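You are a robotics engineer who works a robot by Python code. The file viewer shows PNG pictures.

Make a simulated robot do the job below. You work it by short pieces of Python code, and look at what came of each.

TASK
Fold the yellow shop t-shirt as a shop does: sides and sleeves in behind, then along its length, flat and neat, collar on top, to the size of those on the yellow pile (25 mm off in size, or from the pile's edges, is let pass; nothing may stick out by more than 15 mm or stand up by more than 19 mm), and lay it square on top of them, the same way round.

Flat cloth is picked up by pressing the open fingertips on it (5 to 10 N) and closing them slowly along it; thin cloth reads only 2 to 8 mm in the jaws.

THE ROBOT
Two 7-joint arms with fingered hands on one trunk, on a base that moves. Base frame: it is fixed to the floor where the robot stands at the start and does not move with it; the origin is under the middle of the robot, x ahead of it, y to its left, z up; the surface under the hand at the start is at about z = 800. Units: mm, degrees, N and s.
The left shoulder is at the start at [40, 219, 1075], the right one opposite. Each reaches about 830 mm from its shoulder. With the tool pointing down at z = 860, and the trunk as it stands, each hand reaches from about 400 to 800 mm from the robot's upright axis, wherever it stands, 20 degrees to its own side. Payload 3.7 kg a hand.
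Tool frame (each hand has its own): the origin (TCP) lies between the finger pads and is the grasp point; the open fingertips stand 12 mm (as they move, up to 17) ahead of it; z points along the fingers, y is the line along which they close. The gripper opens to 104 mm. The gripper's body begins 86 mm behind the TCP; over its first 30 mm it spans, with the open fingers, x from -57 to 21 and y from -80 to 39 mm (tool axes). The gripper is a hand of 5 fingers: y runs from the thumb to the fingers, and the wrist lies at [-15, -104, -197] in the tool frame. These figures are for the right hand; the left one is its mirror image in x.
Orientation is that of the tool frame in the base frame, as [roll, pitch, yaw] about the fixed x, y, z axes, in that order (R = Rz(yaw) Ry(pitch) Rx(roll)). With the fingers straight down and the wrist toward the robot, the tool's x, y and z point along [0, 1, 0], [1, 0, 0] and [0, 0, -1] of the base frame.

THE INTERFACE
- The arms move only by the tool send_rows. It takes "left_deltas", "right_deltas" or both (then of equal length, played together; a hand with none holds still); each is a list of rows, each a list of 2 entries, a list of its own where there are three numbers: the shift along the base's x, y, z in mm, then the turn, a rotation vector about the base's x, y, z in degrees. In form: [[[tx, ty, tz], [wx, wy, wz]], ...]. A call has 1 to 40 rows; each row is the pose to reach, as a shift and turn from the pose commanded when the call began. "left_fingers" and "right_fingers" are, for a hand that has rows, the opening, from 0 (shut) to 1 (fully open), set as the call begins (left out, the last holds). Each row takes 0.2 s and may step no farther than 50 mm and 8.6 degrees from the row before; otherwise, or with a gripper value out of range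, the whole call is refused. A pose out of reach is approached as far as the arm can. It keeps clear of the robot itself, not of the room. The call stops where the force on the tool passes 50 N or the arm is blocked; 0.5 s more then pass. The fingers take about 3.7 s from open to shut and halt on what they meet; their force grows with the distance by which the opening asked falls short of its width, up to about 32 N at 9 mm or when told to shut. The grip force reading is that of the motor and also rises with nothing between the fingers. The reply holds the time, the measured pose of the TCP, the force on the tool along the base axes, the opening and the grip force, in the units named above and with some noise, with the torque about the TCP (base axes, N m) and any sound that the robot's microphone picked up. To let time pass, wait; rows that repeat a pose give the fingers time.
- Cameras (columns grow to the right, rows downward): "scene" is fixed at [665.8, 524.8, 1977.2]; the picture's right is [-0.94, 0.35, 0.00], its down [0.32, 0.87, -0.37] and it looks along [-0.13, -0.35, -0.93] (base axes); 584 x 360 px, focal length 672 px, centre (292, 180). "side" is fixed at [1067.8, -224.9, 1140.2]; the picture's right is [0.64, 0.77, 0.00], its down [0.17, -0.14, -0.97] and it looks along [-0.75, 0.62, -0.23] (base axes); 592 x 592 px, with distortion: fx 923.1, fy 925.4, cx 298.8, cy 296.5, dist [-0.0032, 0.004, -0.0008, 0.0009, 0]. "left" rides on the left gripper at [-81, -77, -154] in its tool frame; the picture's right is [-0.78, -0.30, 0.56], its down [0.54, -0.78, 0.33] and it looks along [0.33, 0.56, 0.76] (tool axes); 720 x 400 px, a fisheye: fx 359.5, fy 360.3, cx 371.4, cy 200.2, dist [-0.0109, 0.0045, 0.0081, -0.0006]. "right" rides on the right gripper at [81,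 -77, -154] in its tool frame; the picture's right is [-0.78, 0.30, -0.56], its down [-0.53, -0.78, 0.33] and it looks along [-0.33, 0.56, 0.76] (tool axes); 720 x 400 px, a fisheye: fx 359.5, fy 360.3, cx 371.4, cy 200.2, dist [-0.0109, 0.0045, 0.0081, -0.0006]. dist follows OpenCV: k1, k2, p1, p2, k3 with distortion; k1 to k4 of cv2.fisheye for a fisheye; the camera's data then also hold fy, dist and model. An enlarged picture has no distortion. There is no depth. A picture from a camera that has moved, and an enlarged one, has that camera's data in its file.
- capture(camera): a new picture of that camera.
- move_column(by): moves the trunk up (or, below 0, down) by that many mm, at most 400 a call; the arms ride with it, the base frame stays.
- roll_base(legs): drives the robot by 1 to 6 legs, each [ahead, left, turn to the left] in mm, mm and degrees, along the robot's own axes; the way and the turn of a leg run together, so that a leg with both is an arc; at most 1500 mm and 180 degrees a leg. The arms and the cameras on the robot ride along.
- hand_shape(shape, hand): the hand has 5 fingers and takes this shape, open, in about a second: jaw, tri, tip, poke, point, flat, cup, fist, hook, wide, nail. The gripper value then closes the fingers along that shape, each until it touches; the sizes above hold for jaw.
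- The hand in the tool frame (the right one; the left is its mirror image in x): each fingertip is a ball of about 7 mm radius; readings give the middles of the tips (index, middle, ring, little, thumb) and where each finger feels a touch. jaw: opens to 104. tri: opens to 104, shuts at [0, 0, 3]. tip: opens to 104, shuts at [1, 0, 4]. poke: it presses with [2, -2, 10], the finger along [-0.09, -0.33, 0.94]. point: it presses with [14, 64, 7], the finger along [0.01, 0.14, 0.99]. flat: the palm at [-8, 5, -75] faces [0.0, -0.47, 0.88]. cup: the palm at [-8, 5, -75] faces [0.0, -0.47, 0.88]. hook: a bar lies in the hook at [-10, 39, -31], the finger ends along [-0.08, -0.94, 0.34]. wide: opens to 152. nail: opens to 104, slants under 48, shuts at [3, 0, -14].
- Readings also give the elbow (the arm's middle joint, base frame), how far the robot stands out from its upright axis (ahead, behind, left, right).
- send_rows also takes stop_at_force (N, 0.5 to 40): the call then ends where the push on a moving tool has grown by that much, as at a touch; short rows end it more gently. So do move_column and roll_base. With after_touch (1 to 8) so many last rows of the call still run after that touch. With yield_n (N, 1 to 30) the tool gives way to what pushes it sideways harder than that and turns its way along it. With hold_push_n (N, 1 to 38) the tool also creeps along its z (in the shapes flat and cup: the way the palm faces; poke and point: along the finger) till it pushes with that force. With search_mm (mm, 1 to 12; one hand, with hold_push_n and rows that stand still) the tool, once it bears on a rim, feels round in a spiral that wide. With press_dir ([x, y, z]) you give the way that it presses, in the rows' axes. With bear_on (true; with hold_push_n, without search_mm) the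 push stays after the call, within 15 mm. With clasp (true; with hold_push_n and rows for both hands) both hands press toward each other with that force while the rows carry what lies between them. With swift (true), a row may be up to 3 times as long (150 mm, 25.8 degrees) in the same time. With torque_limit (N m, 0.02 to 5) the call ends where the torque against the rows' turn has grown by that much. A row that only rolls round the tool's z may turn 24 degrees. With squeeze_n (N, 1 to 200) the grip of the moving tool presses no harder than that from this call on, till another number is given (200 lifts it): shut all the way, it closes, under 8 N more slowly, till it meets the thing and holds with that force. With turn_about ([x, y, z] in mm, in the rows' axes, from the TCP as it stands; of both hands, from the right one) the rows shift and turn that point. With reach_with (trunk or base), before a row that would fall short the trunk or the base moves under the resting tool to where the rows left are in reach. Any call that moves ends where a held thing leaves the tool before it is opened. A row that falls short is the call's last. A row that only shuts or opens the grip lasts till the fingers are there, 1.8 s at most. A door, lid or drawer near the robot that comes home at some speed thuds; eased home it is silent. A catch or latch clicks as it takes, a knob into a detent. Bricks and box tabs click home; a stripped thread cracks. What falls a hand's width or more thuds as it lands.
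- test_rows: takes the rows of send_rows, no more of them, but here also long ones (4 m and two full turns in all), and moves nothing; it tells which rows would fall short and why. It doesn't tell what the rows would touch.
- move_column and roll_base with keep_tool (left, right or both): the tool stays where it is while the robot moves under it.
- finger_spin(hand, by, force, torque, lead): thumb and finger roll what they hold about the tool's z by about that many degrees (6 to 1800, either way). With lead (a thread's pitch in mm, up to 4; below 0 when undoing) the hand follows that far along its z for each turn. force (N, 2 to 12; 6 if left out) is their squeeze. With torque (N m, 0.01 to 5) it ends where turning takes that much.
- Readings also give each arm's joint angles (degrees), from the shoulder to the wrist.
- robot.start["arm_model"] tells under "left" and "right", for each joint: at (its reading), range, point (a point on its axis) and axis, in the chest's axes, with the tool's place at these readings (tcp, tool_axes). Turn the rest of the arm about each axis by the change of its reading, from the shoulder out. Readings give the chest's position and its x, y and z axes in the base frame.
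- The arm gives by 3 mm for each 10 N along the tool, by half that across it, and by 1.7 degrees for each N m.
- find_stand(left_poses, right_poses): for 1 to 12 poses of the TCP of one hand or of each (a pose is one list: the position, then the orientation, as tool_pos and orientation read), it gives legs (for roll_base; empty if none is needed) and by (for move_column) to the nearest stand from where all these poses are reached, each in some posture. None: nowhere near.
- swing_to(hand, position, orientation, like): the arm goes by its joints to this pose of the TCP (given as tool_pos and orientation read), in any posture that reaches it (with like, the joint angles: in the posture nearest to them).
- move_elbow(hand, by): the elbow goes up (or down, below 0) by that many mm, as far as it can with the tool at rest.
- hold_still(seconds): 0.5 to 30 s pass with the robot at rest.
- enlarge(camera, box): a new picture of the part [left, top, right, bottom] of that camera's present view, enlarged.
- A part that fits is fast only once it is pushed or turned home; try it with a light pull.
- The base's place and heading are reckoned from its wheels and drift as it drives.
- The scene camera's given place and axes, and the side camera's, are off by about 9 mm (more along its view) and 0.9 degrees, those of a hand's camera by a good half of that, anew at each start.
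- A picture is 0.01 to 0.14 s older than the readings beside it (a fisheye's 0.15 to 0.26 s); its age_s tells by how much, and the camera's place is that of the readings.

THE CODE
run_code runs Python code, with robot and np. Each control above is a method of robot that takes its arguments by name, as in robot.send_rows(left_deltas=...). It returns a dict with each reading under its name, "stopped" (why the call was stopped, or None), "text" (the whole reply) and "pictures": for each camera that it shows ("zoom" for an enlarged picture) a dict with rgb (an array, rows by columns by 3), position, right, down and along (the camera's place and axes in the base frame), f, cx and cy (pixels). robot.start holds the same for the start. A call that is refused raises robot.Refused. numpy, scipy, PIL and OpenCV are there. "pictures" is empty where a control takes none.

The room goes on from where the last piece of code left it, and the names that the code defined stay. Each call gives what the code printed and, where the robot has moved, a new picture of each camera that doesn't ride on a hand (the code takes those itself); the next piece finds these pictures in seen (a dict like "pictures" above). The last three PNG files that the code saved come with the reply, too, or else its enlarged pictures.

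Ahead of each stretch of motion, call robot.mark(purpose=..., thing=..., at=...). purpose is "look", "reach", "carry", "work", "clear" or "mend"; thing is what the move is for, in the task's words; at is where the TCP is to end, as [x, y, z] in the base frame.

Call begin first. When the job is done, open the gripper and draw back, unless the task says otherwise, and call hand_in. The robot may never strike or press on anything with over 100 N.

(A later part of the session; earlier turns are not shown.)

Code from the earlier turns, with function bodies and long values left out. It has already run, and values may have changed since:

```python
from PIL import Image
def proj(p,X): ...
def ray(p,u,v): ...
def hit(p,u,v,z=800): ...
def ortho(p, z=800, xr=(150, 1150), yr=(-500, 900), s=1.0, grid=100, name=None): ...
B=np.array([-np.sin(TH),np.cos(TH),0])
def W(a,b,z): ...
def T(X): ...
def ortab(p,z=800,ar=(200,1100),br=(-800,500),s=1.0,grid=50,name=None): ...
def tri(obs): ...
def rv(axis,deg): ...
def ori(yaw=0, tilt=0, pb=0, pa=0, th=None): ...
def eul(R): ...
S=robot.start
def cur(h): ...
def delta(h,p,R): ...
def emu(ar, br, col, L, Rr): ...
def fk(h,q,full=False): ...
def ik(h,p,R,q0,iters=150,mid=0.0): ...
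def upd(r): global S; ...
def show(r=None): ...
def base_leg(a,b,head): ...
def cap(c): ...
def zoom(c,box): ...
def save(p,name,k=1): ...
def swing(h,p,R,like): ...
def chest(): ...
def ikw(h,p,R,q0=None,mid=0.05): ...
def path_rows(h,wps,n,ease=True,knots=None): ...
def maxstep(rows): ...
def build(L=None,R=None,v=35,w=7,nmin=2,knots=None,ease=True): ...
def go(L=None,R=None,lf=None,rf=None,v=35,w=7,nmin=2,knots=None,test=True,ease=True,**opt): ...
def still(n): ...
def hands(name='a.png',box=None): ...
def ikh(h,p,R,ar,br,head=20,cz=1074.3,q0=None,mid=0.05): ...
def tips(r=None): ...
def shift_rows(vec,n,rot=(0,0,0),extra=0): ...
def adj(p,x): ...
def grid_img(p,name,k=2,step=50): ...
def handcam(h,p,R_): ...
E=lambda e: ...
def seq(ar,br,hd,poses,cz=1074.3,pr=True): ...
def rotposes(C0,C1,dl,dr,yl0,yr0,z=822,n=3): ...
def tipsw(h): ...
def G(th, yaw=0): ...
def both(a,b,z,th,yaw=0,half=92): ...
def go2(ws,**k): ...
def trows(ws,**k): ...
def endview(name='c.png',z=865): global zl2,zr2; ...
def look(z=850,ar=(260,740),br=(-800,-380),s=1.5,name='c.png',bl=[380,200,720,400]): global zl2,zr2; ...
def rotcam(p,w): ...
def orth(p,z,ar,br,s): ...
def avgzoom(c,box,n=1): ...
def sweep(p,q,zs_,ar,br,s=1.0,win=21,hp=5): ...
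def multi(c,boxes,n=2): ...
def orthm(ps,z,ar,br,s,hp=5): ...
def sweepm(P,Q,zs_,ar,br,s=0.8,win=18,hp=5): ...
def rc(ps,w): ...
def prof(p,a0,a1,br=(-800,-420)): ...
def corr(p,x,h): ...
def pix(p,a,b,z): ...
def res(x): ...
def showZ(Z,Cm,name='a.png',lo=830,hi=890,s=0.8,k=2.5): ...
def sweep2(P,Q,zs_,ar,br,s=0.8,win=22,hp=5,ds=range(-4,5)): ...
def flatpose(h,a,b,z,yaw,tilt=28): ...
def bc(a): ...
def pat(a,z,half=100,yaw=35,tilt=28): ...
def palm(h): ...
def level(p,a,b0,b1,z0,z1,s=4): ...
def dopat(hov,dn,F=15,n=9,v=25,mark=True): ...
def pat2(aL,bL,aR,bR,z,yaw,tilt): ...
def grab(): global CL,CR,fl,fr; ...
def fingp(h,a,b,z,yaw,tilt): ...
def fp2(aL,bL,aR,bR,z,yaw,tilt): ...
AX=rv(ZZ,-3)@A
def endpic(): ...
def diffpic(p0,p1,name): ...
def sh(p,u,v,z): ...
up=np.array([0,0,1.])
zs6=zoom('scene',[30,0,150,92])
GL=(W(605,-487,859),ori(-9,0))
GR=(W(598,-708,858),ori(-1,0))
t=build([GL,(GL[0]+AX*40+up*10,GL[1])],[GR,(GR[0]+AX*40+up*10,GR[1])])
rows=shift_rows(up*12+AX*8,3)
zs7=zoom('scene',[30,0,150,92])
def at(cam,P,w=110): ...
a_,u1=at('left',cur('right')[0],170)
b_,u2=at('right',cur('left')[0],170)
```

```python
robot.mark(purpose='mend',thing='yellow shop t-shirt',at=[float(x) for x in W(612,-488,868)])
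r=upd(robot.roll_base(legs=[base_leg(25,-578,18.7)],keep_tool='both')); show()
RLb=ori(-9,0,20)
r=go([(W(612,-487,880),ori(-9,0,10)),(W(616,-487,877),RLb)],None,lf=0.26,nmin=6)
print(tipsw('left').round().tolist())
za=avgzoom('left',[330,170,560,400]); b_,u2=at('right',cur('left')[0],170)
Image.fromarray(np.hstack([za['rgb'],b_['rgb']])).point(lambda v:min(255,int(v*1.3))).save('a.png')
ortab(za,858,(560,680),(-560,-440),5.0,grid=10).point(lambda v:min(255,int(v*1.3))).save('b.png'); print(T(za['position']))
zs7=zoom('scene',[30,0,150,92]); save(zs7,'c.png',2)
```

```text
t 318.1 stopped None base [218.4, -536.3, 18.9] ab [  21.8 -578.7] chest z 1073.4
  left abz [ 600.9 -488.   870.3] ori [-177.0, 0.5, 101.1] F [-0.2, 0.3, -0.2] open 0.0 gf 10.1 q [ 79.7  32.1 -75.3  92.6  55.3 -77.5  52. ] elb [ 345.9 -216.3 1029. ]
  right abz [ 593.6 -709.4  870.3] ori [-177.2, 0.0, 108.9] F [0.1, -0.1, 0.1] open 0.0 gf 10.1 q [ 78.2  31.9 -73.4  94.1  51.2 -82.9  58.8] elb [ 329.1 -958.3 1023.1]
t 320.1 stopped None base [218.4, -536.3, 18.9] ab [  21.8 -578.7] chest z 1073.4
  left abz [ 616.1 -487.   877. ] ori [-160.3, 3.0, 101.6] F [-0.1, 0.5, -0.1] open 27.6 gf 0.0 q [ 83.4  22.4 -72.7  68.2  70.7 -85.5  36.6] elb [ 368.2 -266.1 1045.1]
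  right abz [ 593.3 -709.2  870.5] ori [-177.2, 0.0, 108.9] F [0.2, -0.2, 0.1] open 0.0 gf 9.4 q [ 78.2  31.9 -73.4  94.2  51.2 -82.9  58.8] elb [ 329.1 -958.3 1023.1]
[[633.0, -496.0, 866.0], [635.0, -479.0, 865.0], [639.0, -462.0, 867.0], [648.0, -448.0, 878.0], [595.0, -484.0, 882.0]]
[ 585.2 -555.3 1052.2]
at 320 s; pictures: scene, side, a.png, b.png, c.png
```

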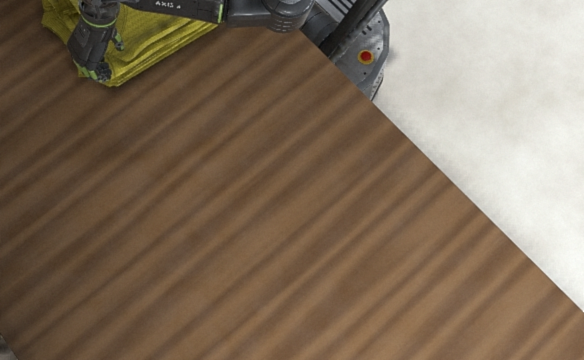

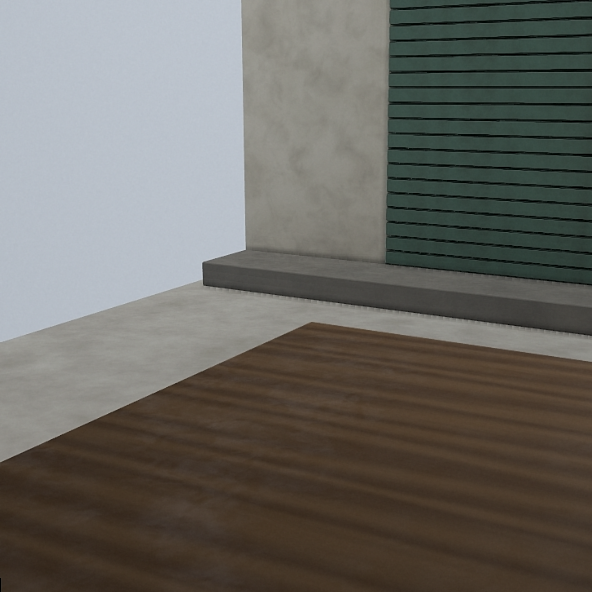

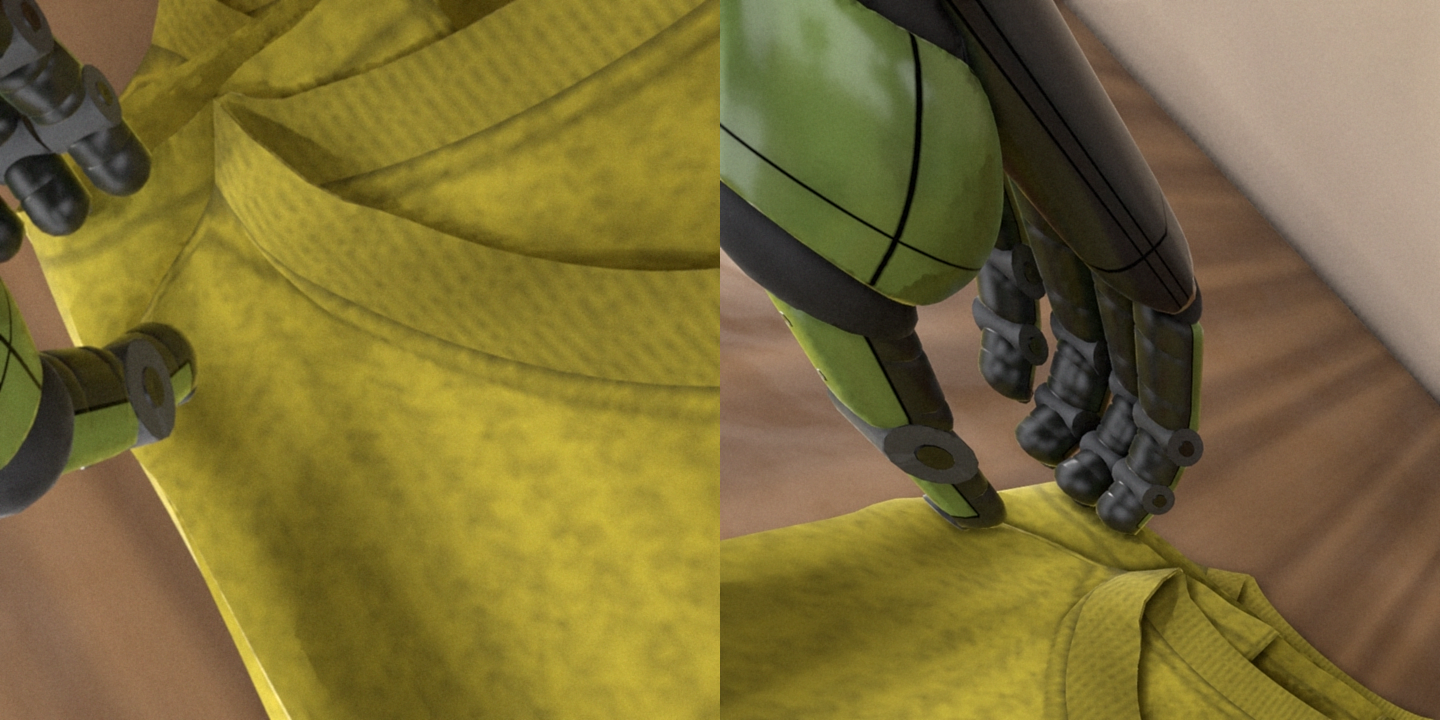

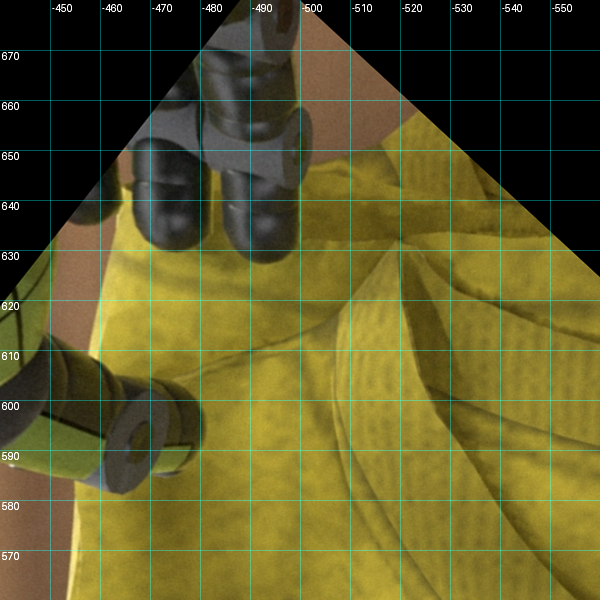

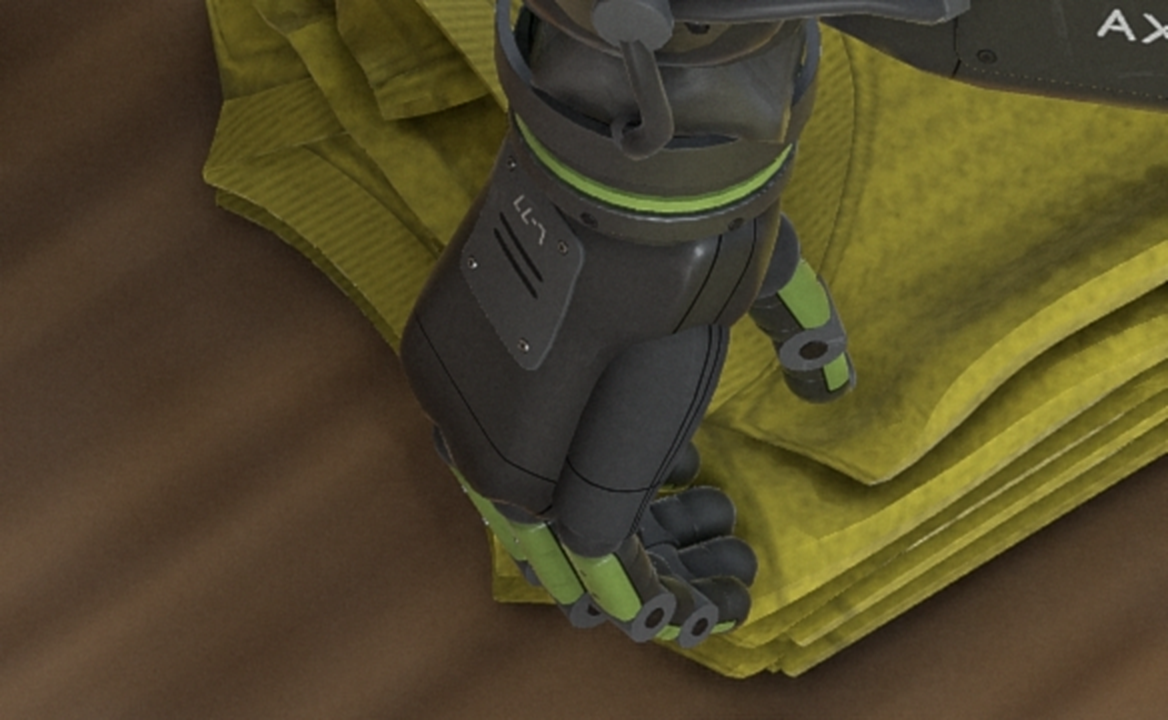

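```python
RLb=ori(-2,0,10)
r=go([(W(603,-490,872),RLb),(W(600,-490,863.5),RLb)],None,v=8)
r=upd(robot.send_rows(left_deltas=still(3),hold_push_n=3.5,press_dir=[0,0,-1]))
print(tipsw('left').round().tolist(),S['left_ft_force'])
za=zoom('left',[330,170,520,360]); b_,u2=at('right',cur('left')[0],130)
Image.fromarray(np.hstack([za['rgb'],b_['rgb']])).point(lambda v:min(255,int(v*1.3))).save('a.png')
```

```text
t 321.6 stopped None base [218.4, -536.3, 18.9] ab [  21.8 -578.7] chest z 1073.5
  left abz [ 600.1 -490.1  864.1] ori [-170.0, 0.5, 107.8] F [0.1, 0.6, 0.9] open 27.8 gf 0.0 q [ 80.7  27.8 -75.2  85.7  59.1 -83.5  54.6] elb [ 356.2 -238.3 1032.1]
  right abz [ 593.5 -709.3  870.3] ori [-177.2, 0.1, 108.9] F [0.3, -0.1, 0.1] open 0.0 gf 9.9 q [ 78.2  31.9 -73.4  94.1  51.2 -82.9  58.8] elb [ 329.1 -958.3 1023.1]
[[618.0, -497.0, 855.0], [620.0, -480.0, 855.0], [621.0, -463.0, 858.0], [627.0, -448.0, 871.0], [578.0, -490.0, 864.0]] [0.3, -0.3, 2.7]
at 323 s; pictures: scene, side, a.png
```

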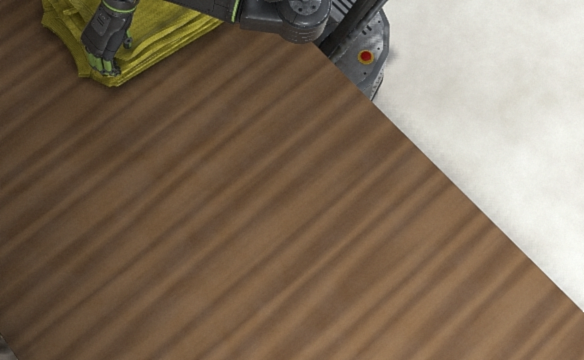

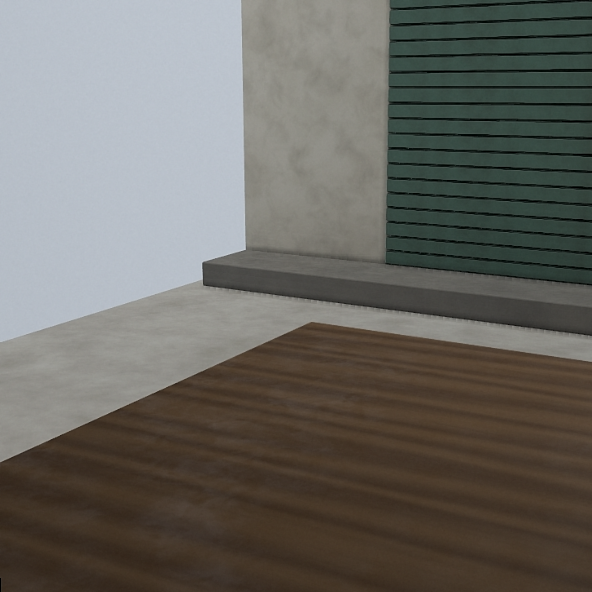

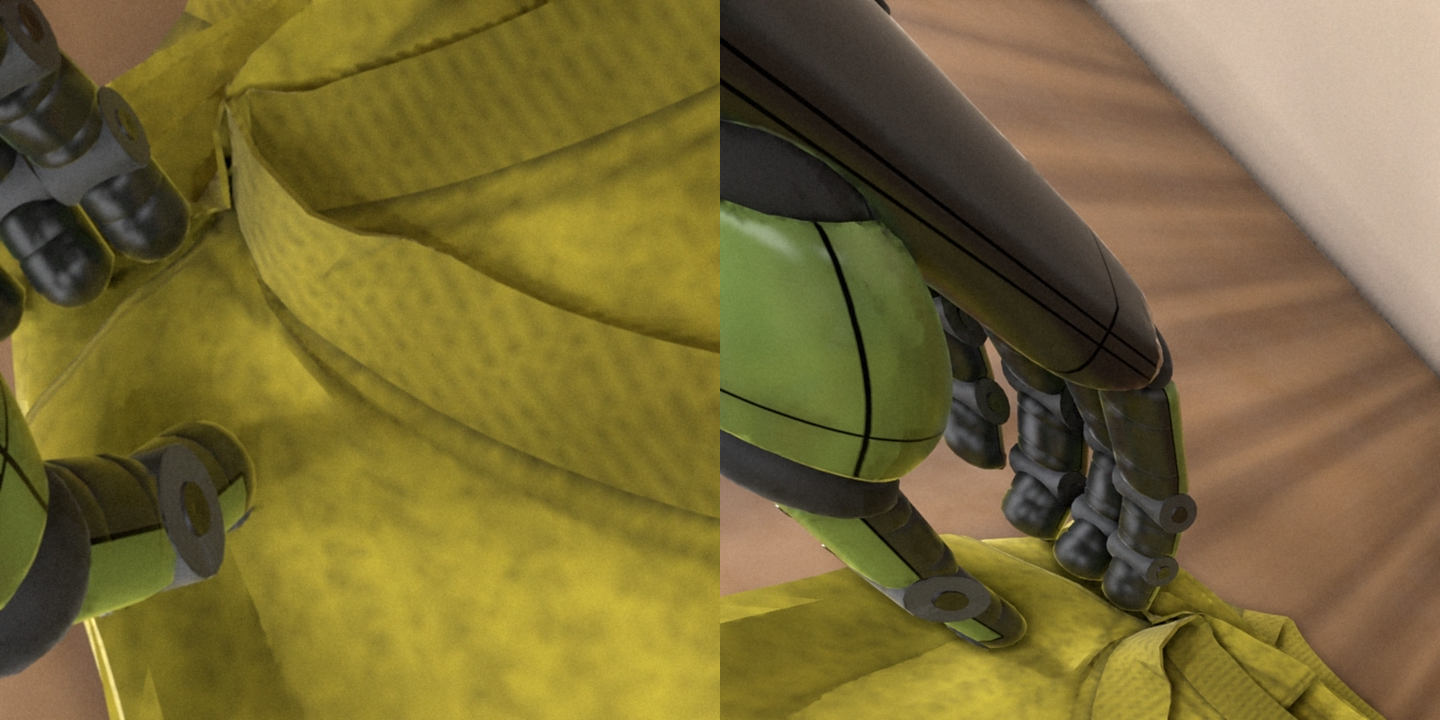

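```python
rows=shift_rows(-3*AX-up*2,5,rot=-B*5,extra=2)
r=upd(robot.send_rows(left_deltas=rows,left_fingers=0,squeeze_n=10,hold_push_n=5,press_dir=[0,0,-1])); show()
print(tipsw('left').round().tolist(),S['left_fingertips'])
za0=zoom('left',[330,170,520,360]); b0_,u2=at('right',cur('left')[0],130)
r=upd(robot.send_rows(left_deltas=shift_rows(up*13+AX*8,3))); show()
za=zoom('left',[330,170,520,360]); b_,u2=at('right',cur('left')[0],130)
Image.fromarray(np.vstack([np.hstack([za0['rgb'],b0_['rgb']]),np.hstack([za['rgb'],b_['rgb']])])).point(lambda v:min(255,int(v*1.3))).save('a.png')
zs7=zoom('scene',[30,0,150,92]); save(zs7,'c.png',2); print(S['left_fingertips'])
```

```text
t 324.8 stopped None base [218.4, -536.3, 18.9] ab [  21.8 -578.7] chest z 1073.4
  left abz [ 596.5 -490.4  860.4] ori [-174.9, 0.6, 108.2] F [0.5, -0.1, 4.4] open 0.0 gf 9.9 q [ 79.2  30.  -75.8  91.6  53.7 -81.7  59.2] elb [ 350.6 -226.6 1025.2]
  right abz [ 593.2 -709.3  870.5] ori [-177.2, 0.0, 108.9] F [0.2, 0.3, 0.2] open 0.0 gf 9.9 q [ 78.2  31.9 -73.5  94.   51.2 -82.9  58.7] elb [ 329.4 -957.3 1021.9]
[[601.0, -497.0, 855.0], [599.0, -480.0, 855.0], [597.0, -462.0, 861.0], [601.0, -447.0, 872.0], [585.0, -490.0, 858.0]] [[-6.1, 5.1, 4.6], [11.0, 2.7, 5.5], [28.1, -0.5, -0.5], [43.2, 2.3, -12.0], [0.1, -11.1, 3.7]]
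t 326.4 stopped None base [218.4, -536.3, 18.9] ab [  21.8 -578.7] chest z 1073.3
  left abz [ 604.6 -490.5  871. ] ori [-174.8, 0.5, 108.2] F [-0.3, -0.2, -0.1] open 0.0 gf 10.1 q [ 80.4  29.1 -75.1  89.4  54.6 -82.2  57.6] elb [ 353.  -231.9 1030.9]
  right abz [ 593.4 -709.2  870.5] ori [-177.2, 0.1, 108.9] F [0.3, -0.2, 0.1] open 0.0 gf 10.3 q [ 78.2  31.9 -73.4  94.1  51.2 -82.9  58.8] elb [ 329.1 -958.3 1023.1]
[[-5.8, 3.6, 3.7], [11.0, 2.7, 5.5], [28.1, -0.5, -0.5], [43.2, 2.3, -12.0], [0.1, -11.1, 3.7]]
at 326 s; pictures: scene, side, a.png, c.png
```

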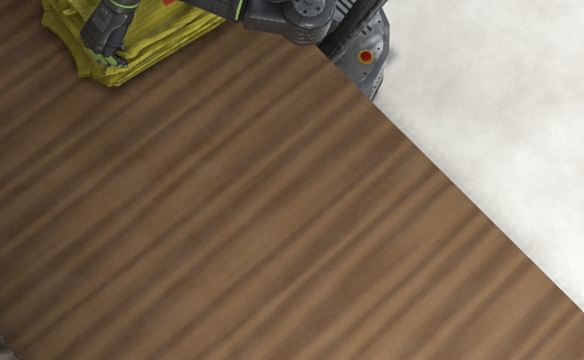

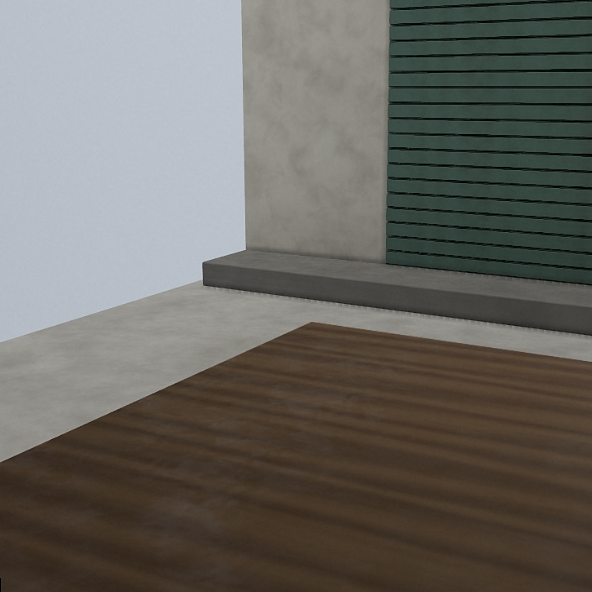

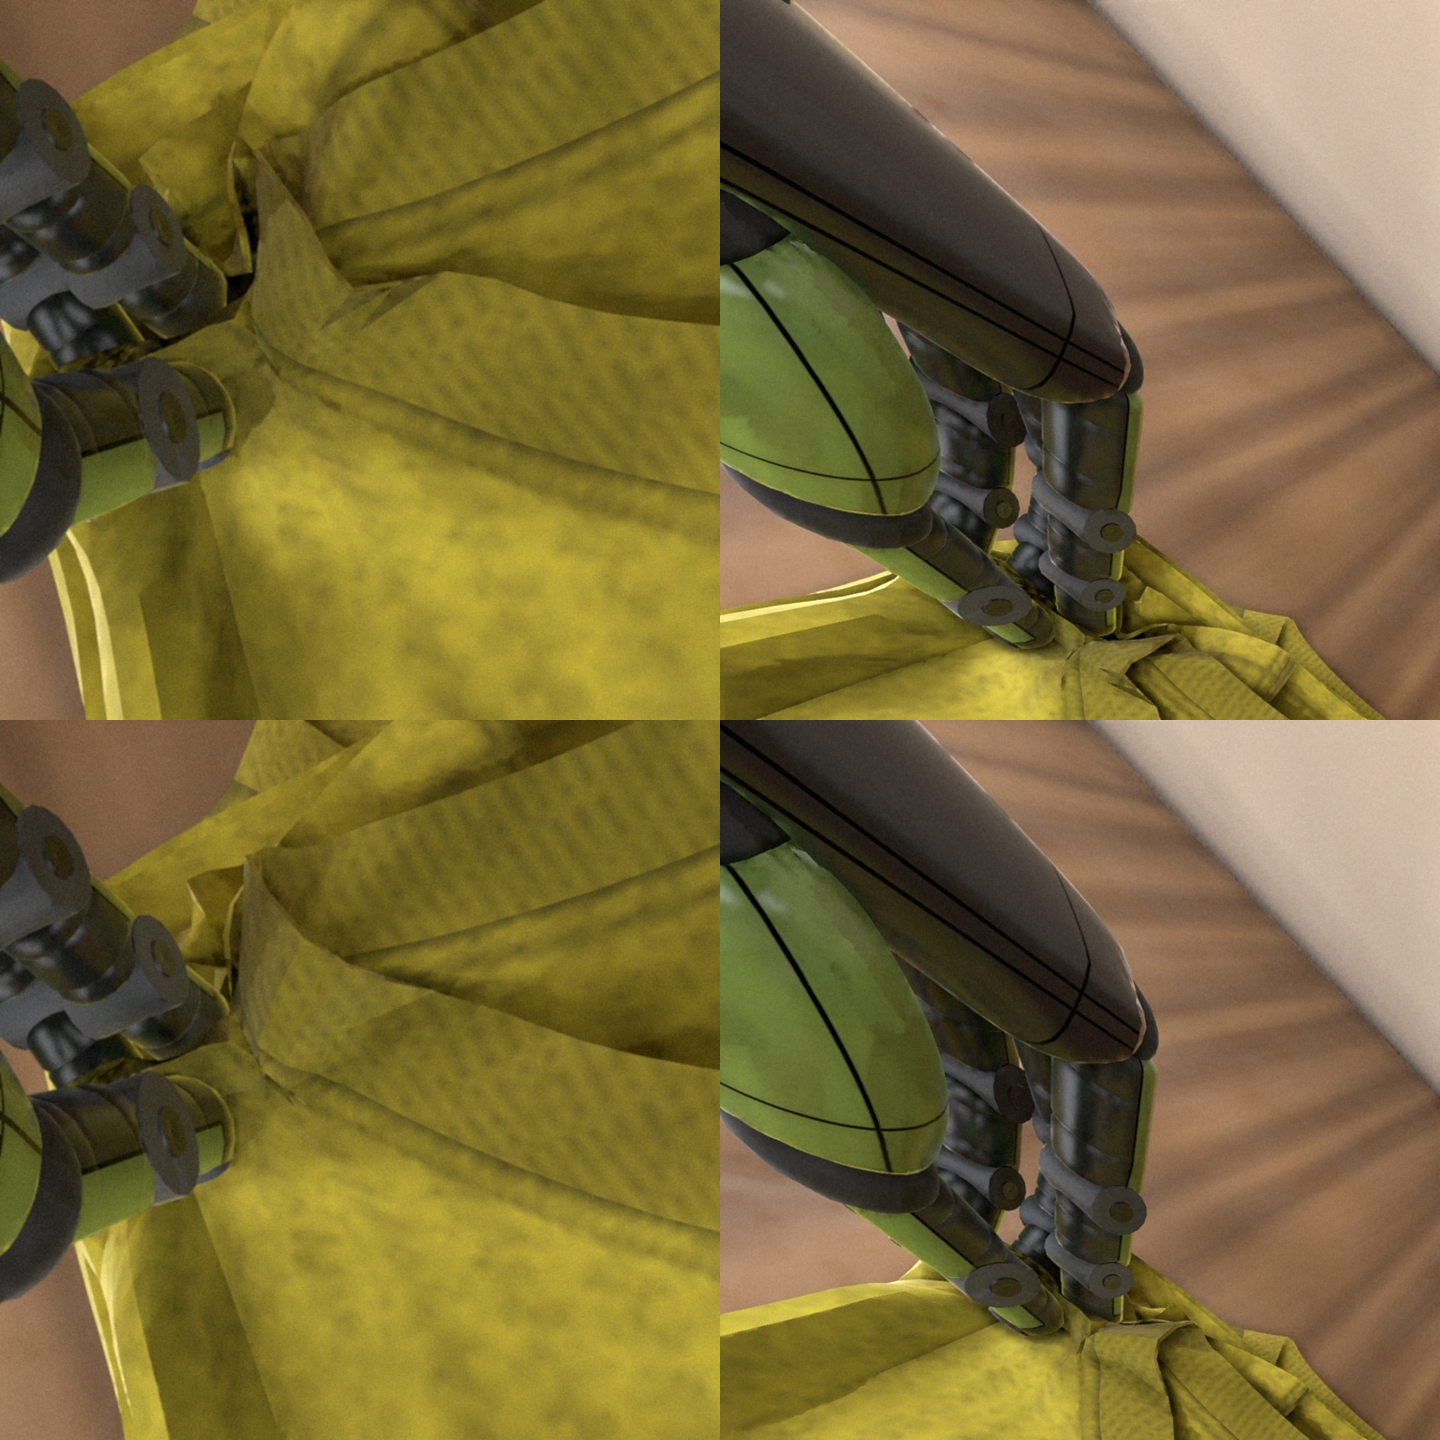

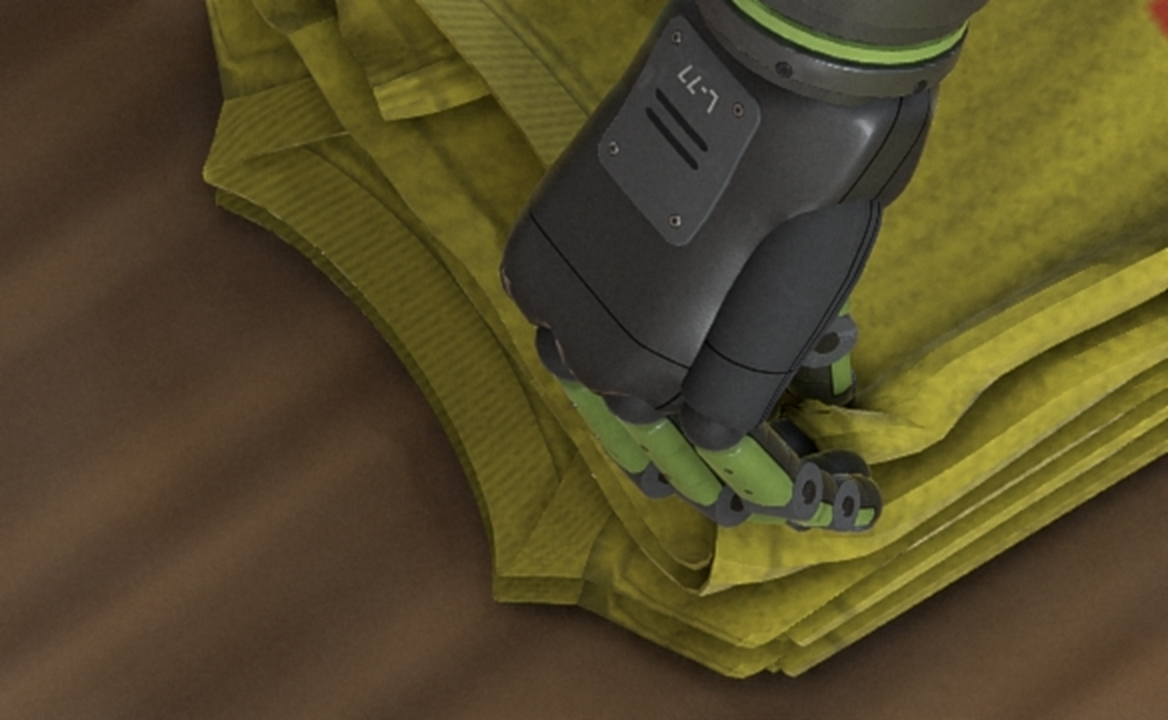

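```python
rows=shift_rows(up*6+AX*12,3)
r=upd(robot.send_rows(left_deltas=rows,right_deltas=rows)); show()
hands('a.png',[300,140,520,360])
zs8=zoom('scene',[85,40,145,90]); save(zs8,'c.png',2)
a_,u1=at('left',cur('right')[0],170); b_,u2=at('right',cur('left')[0],170)
Image.fromarray(np.hstack([a_['rgb'],b_['rgb']])).point(lambda v:min(255,int(v*1.3))).save('b.png')
```

```text
t 327.6 stopped None base [218.4, -536.3, 18.9] ab [  21.8 -578.7] chest z 1073.3
  left abz [ 616.5 -491.3  877.3] ori [-174.8, 0.5, 108.2] F [-0.7, -0.2, -0.3] open 0.0 gf 10.0 q [ 81.2  27.7 -74.7  86.   55.3 -81.8  55.5] elb [ 357.1 -238.4 1034.9]
  right abz [ 605.5 -710.6  876.5] ori [-177.2, 0.1, 108.9] F [-0.3, -0.4, -0.1] open 0.0 gf 9.8 q [ 79.   30.8 -73.   90.9  51.8 -82.4  56.7] elb [ 332.3 -952.2 1026. ]
at 329 s; pictures: scene, side, a.png, c.png, b.png
```

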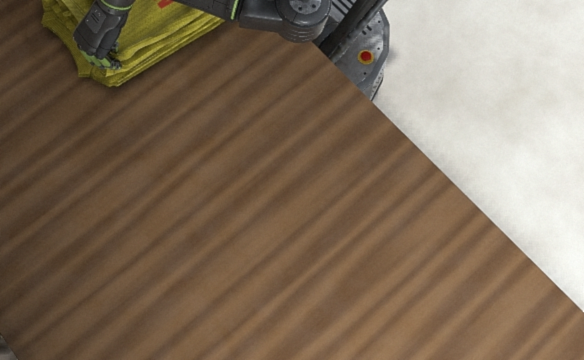

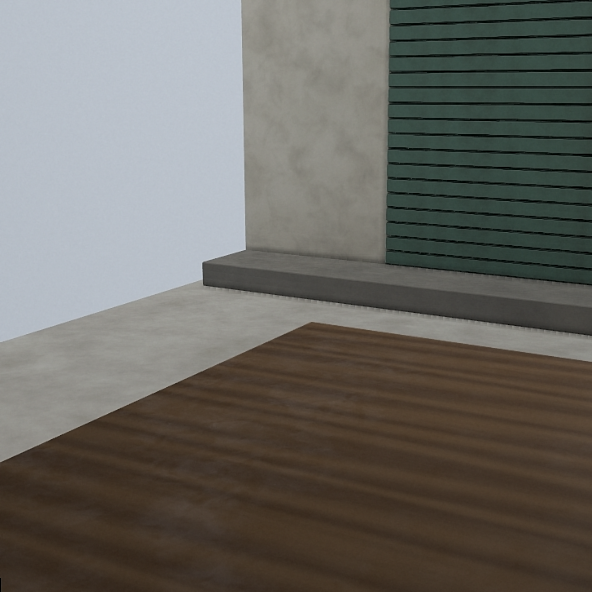

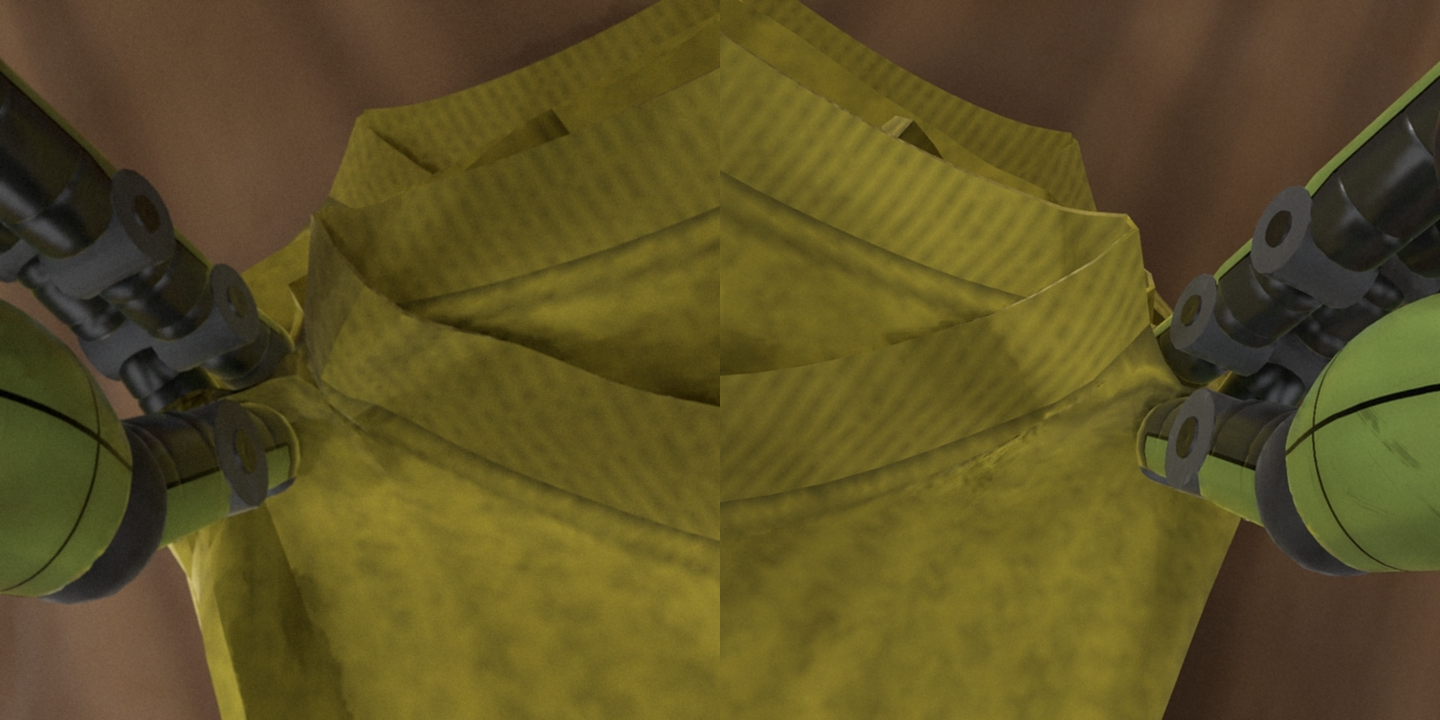

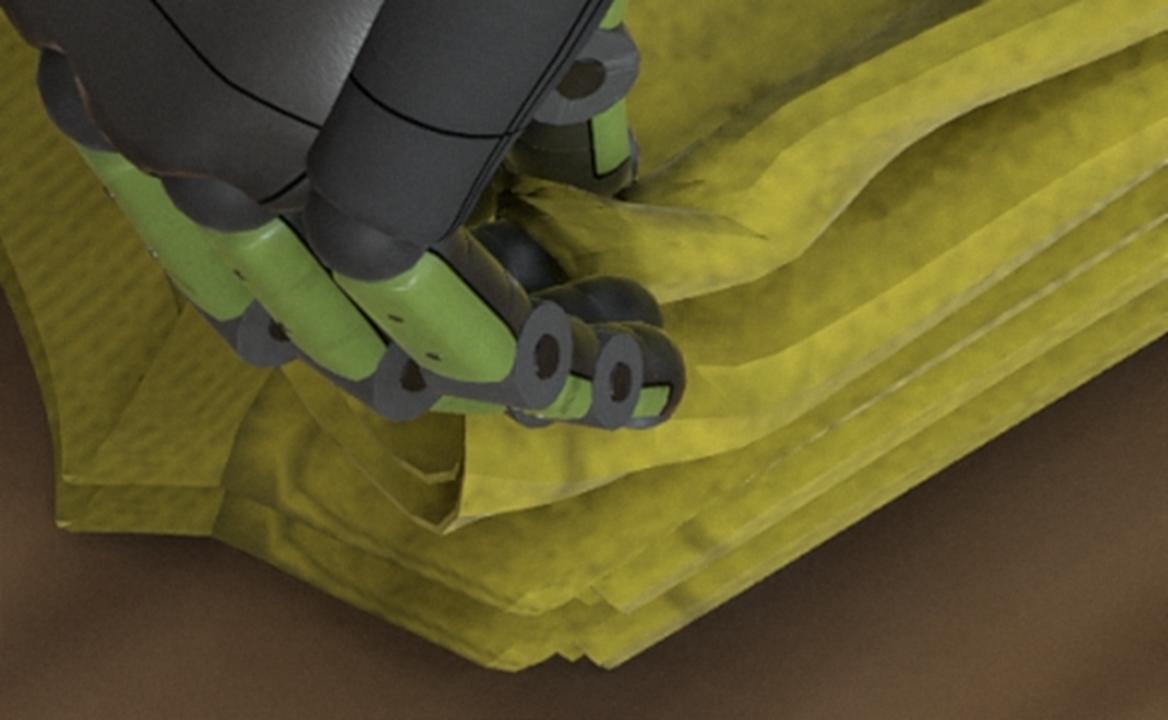

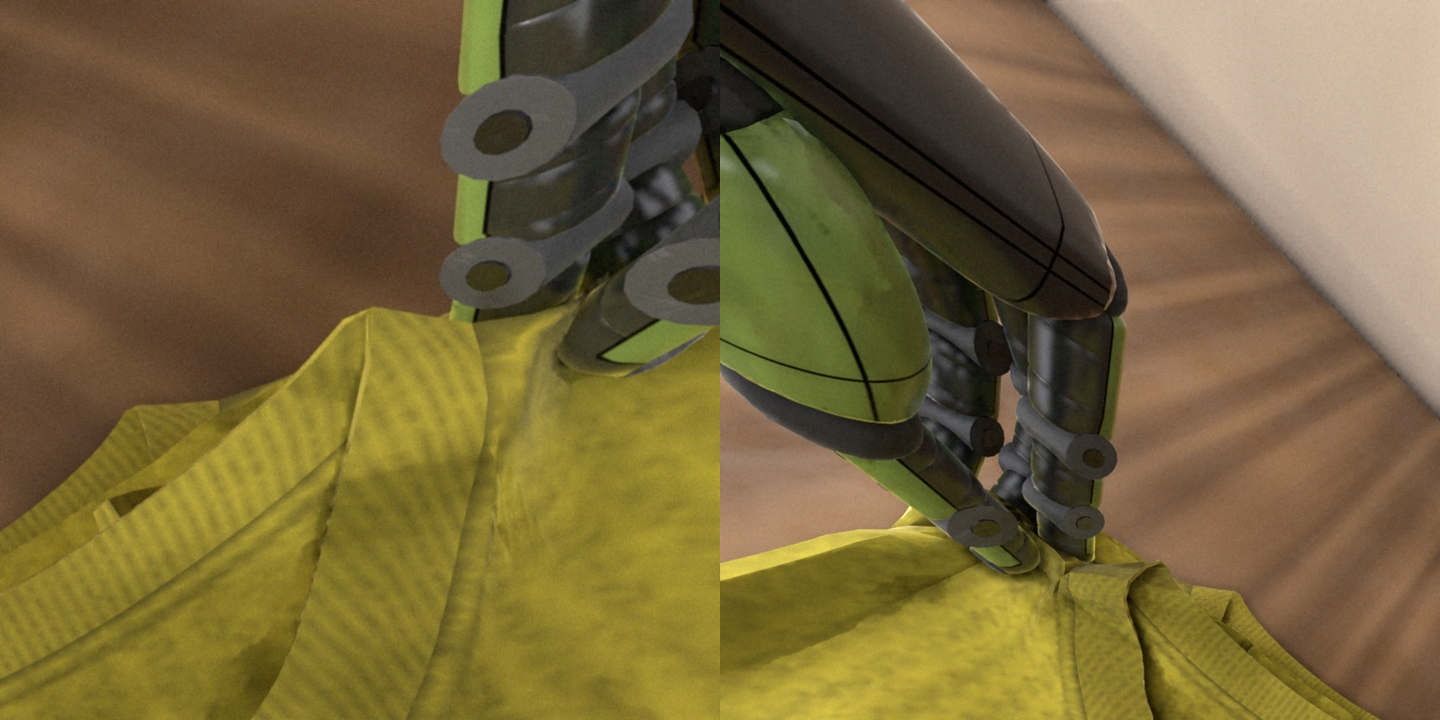

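```python
print(sh(zs6,728,636,840),sh(zs7,700,597,850),sh(zs8,445,533,850))
zs9=zoom('scene',[30,0,150,92]); diffpic(zs7,zs9,'b.png')
za=zoom('left',[330,100,620,400]); zb=zoom('right',[123,100,413,400])
im=np.hstack([np.array(ortab(za,865,(560,700),(-600,-450),4.0,grid=10)),np.array(ortab(zb,865,(560,700),(-750,-600),4.0,grid=10))]); Image.fromarray(im).point(lambda v:min(255,int(v*1.3))).save('a.png')
```

```text
[651.4, -463.9] [651.7, -471.0] [651.9, -469.0]
at 329 s; pictures: b.png, a.png
```

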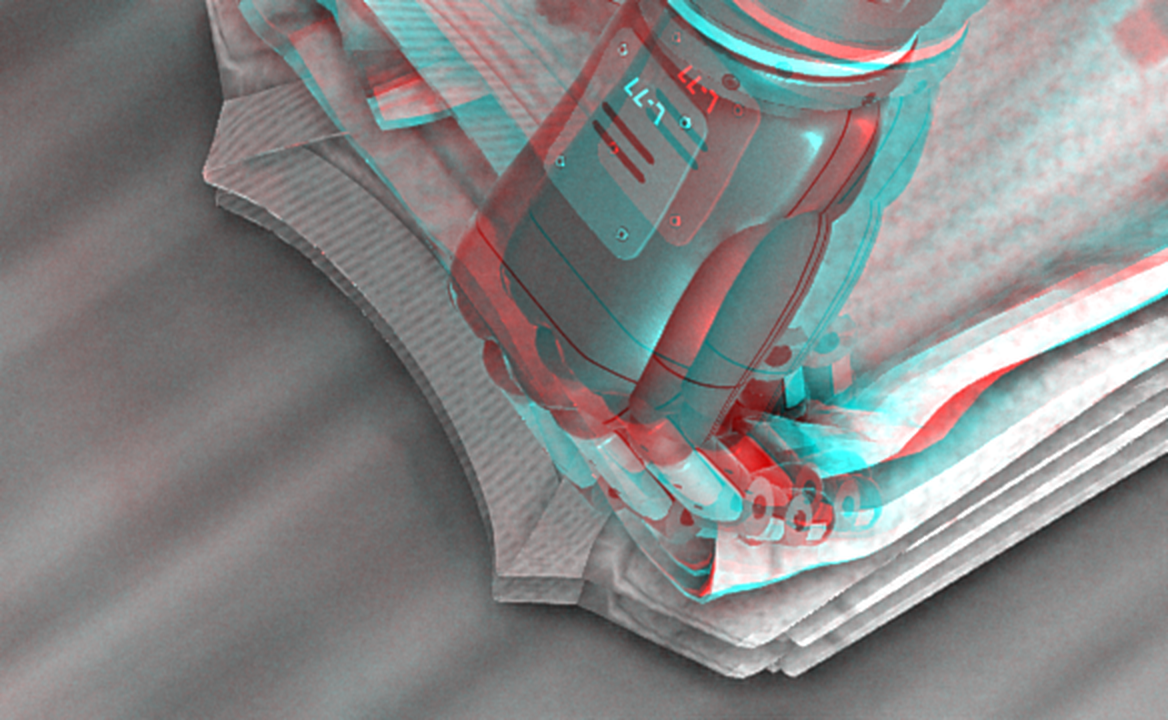

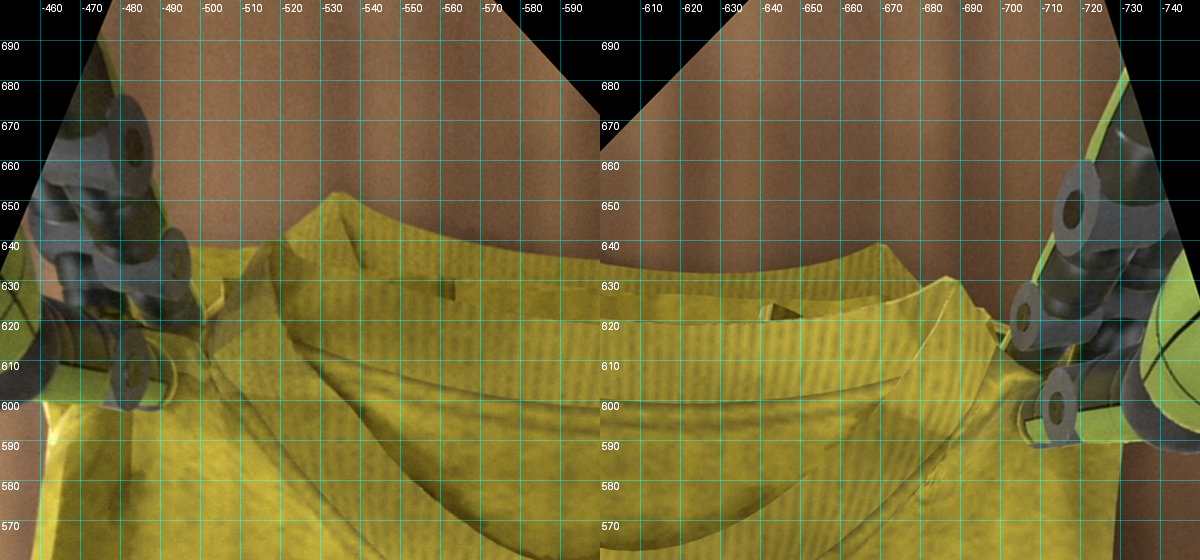

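```python
pL,RL=cur('left'); pR,RR=cur('right')
EL=(W(646,-489,871),rv(B,5)@RL); ER=(W(635,-707,869),rv(B,7)@RR)
robot.mark(purpose='mend',thing='yellow shop t-shirt',at=[float(x) for x in ER[0]])
r=go([(W(634,-490,877),RL),EL],[(W(623,-709,876),RR),ER],v=6,knots=[0.6,1])
zs10=zoom('scene',[30,0,150,92]); diffpic(zs9,zs10,'b.png')
za=zoom('left',[330,100,620,400]); zb=zoom('right',[123,100,413,400])
im=np.hstack([np.array(ortab(za,858,(580,720),(-600,-450),4.0,grid=10)),np.array(ortab(zb,858,(580,720),(-750,-600),4.0,grid=10))]); Image.fromarray(im).point(lambda v:min(255,int(v*1.3))).save('a.png')
print(T(za['position']),T(zb['position']))
zc=zoom('left',[360,392,720,400]); zd=zoom('right',[0,392,383,400]); Image.fromarray(np.hstack([zc['rgb'],zd['rgb']])).save('c.png')
```

```text
t 330.6 stopped None base [218.4, -536.3, 18.9] ab [  21.8 -578.7] chest z 1073.3
  left abz [ 645.8 -489.   870.7] ori [-170.0, 0.5, 108.1] F [-0.5, -0.5, 0.0] open 0.0 gf 10.1 q [ 82.1  22.2 -73.9  71.4  59.5 -80.7  46.5] elb [ 367.8 -266.7 1038. ]
  right abz [ 634.6 -706.5  868.8] ori [-170.4, 0.2, 108.9] F [0.0, -0.2, 0.3] open 0.0 gf 9.6 q [ 80.7  23.7 -72.3  74.4  57.3 -82.4  47.4] elb [ 350.3 -917.  1032.2]
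[ 593.4 -567.1 1036.7] [ 585.8 -623.4 1032.9]
at 332 s; pictures: scene, side, b.png, a.png, c.png
```

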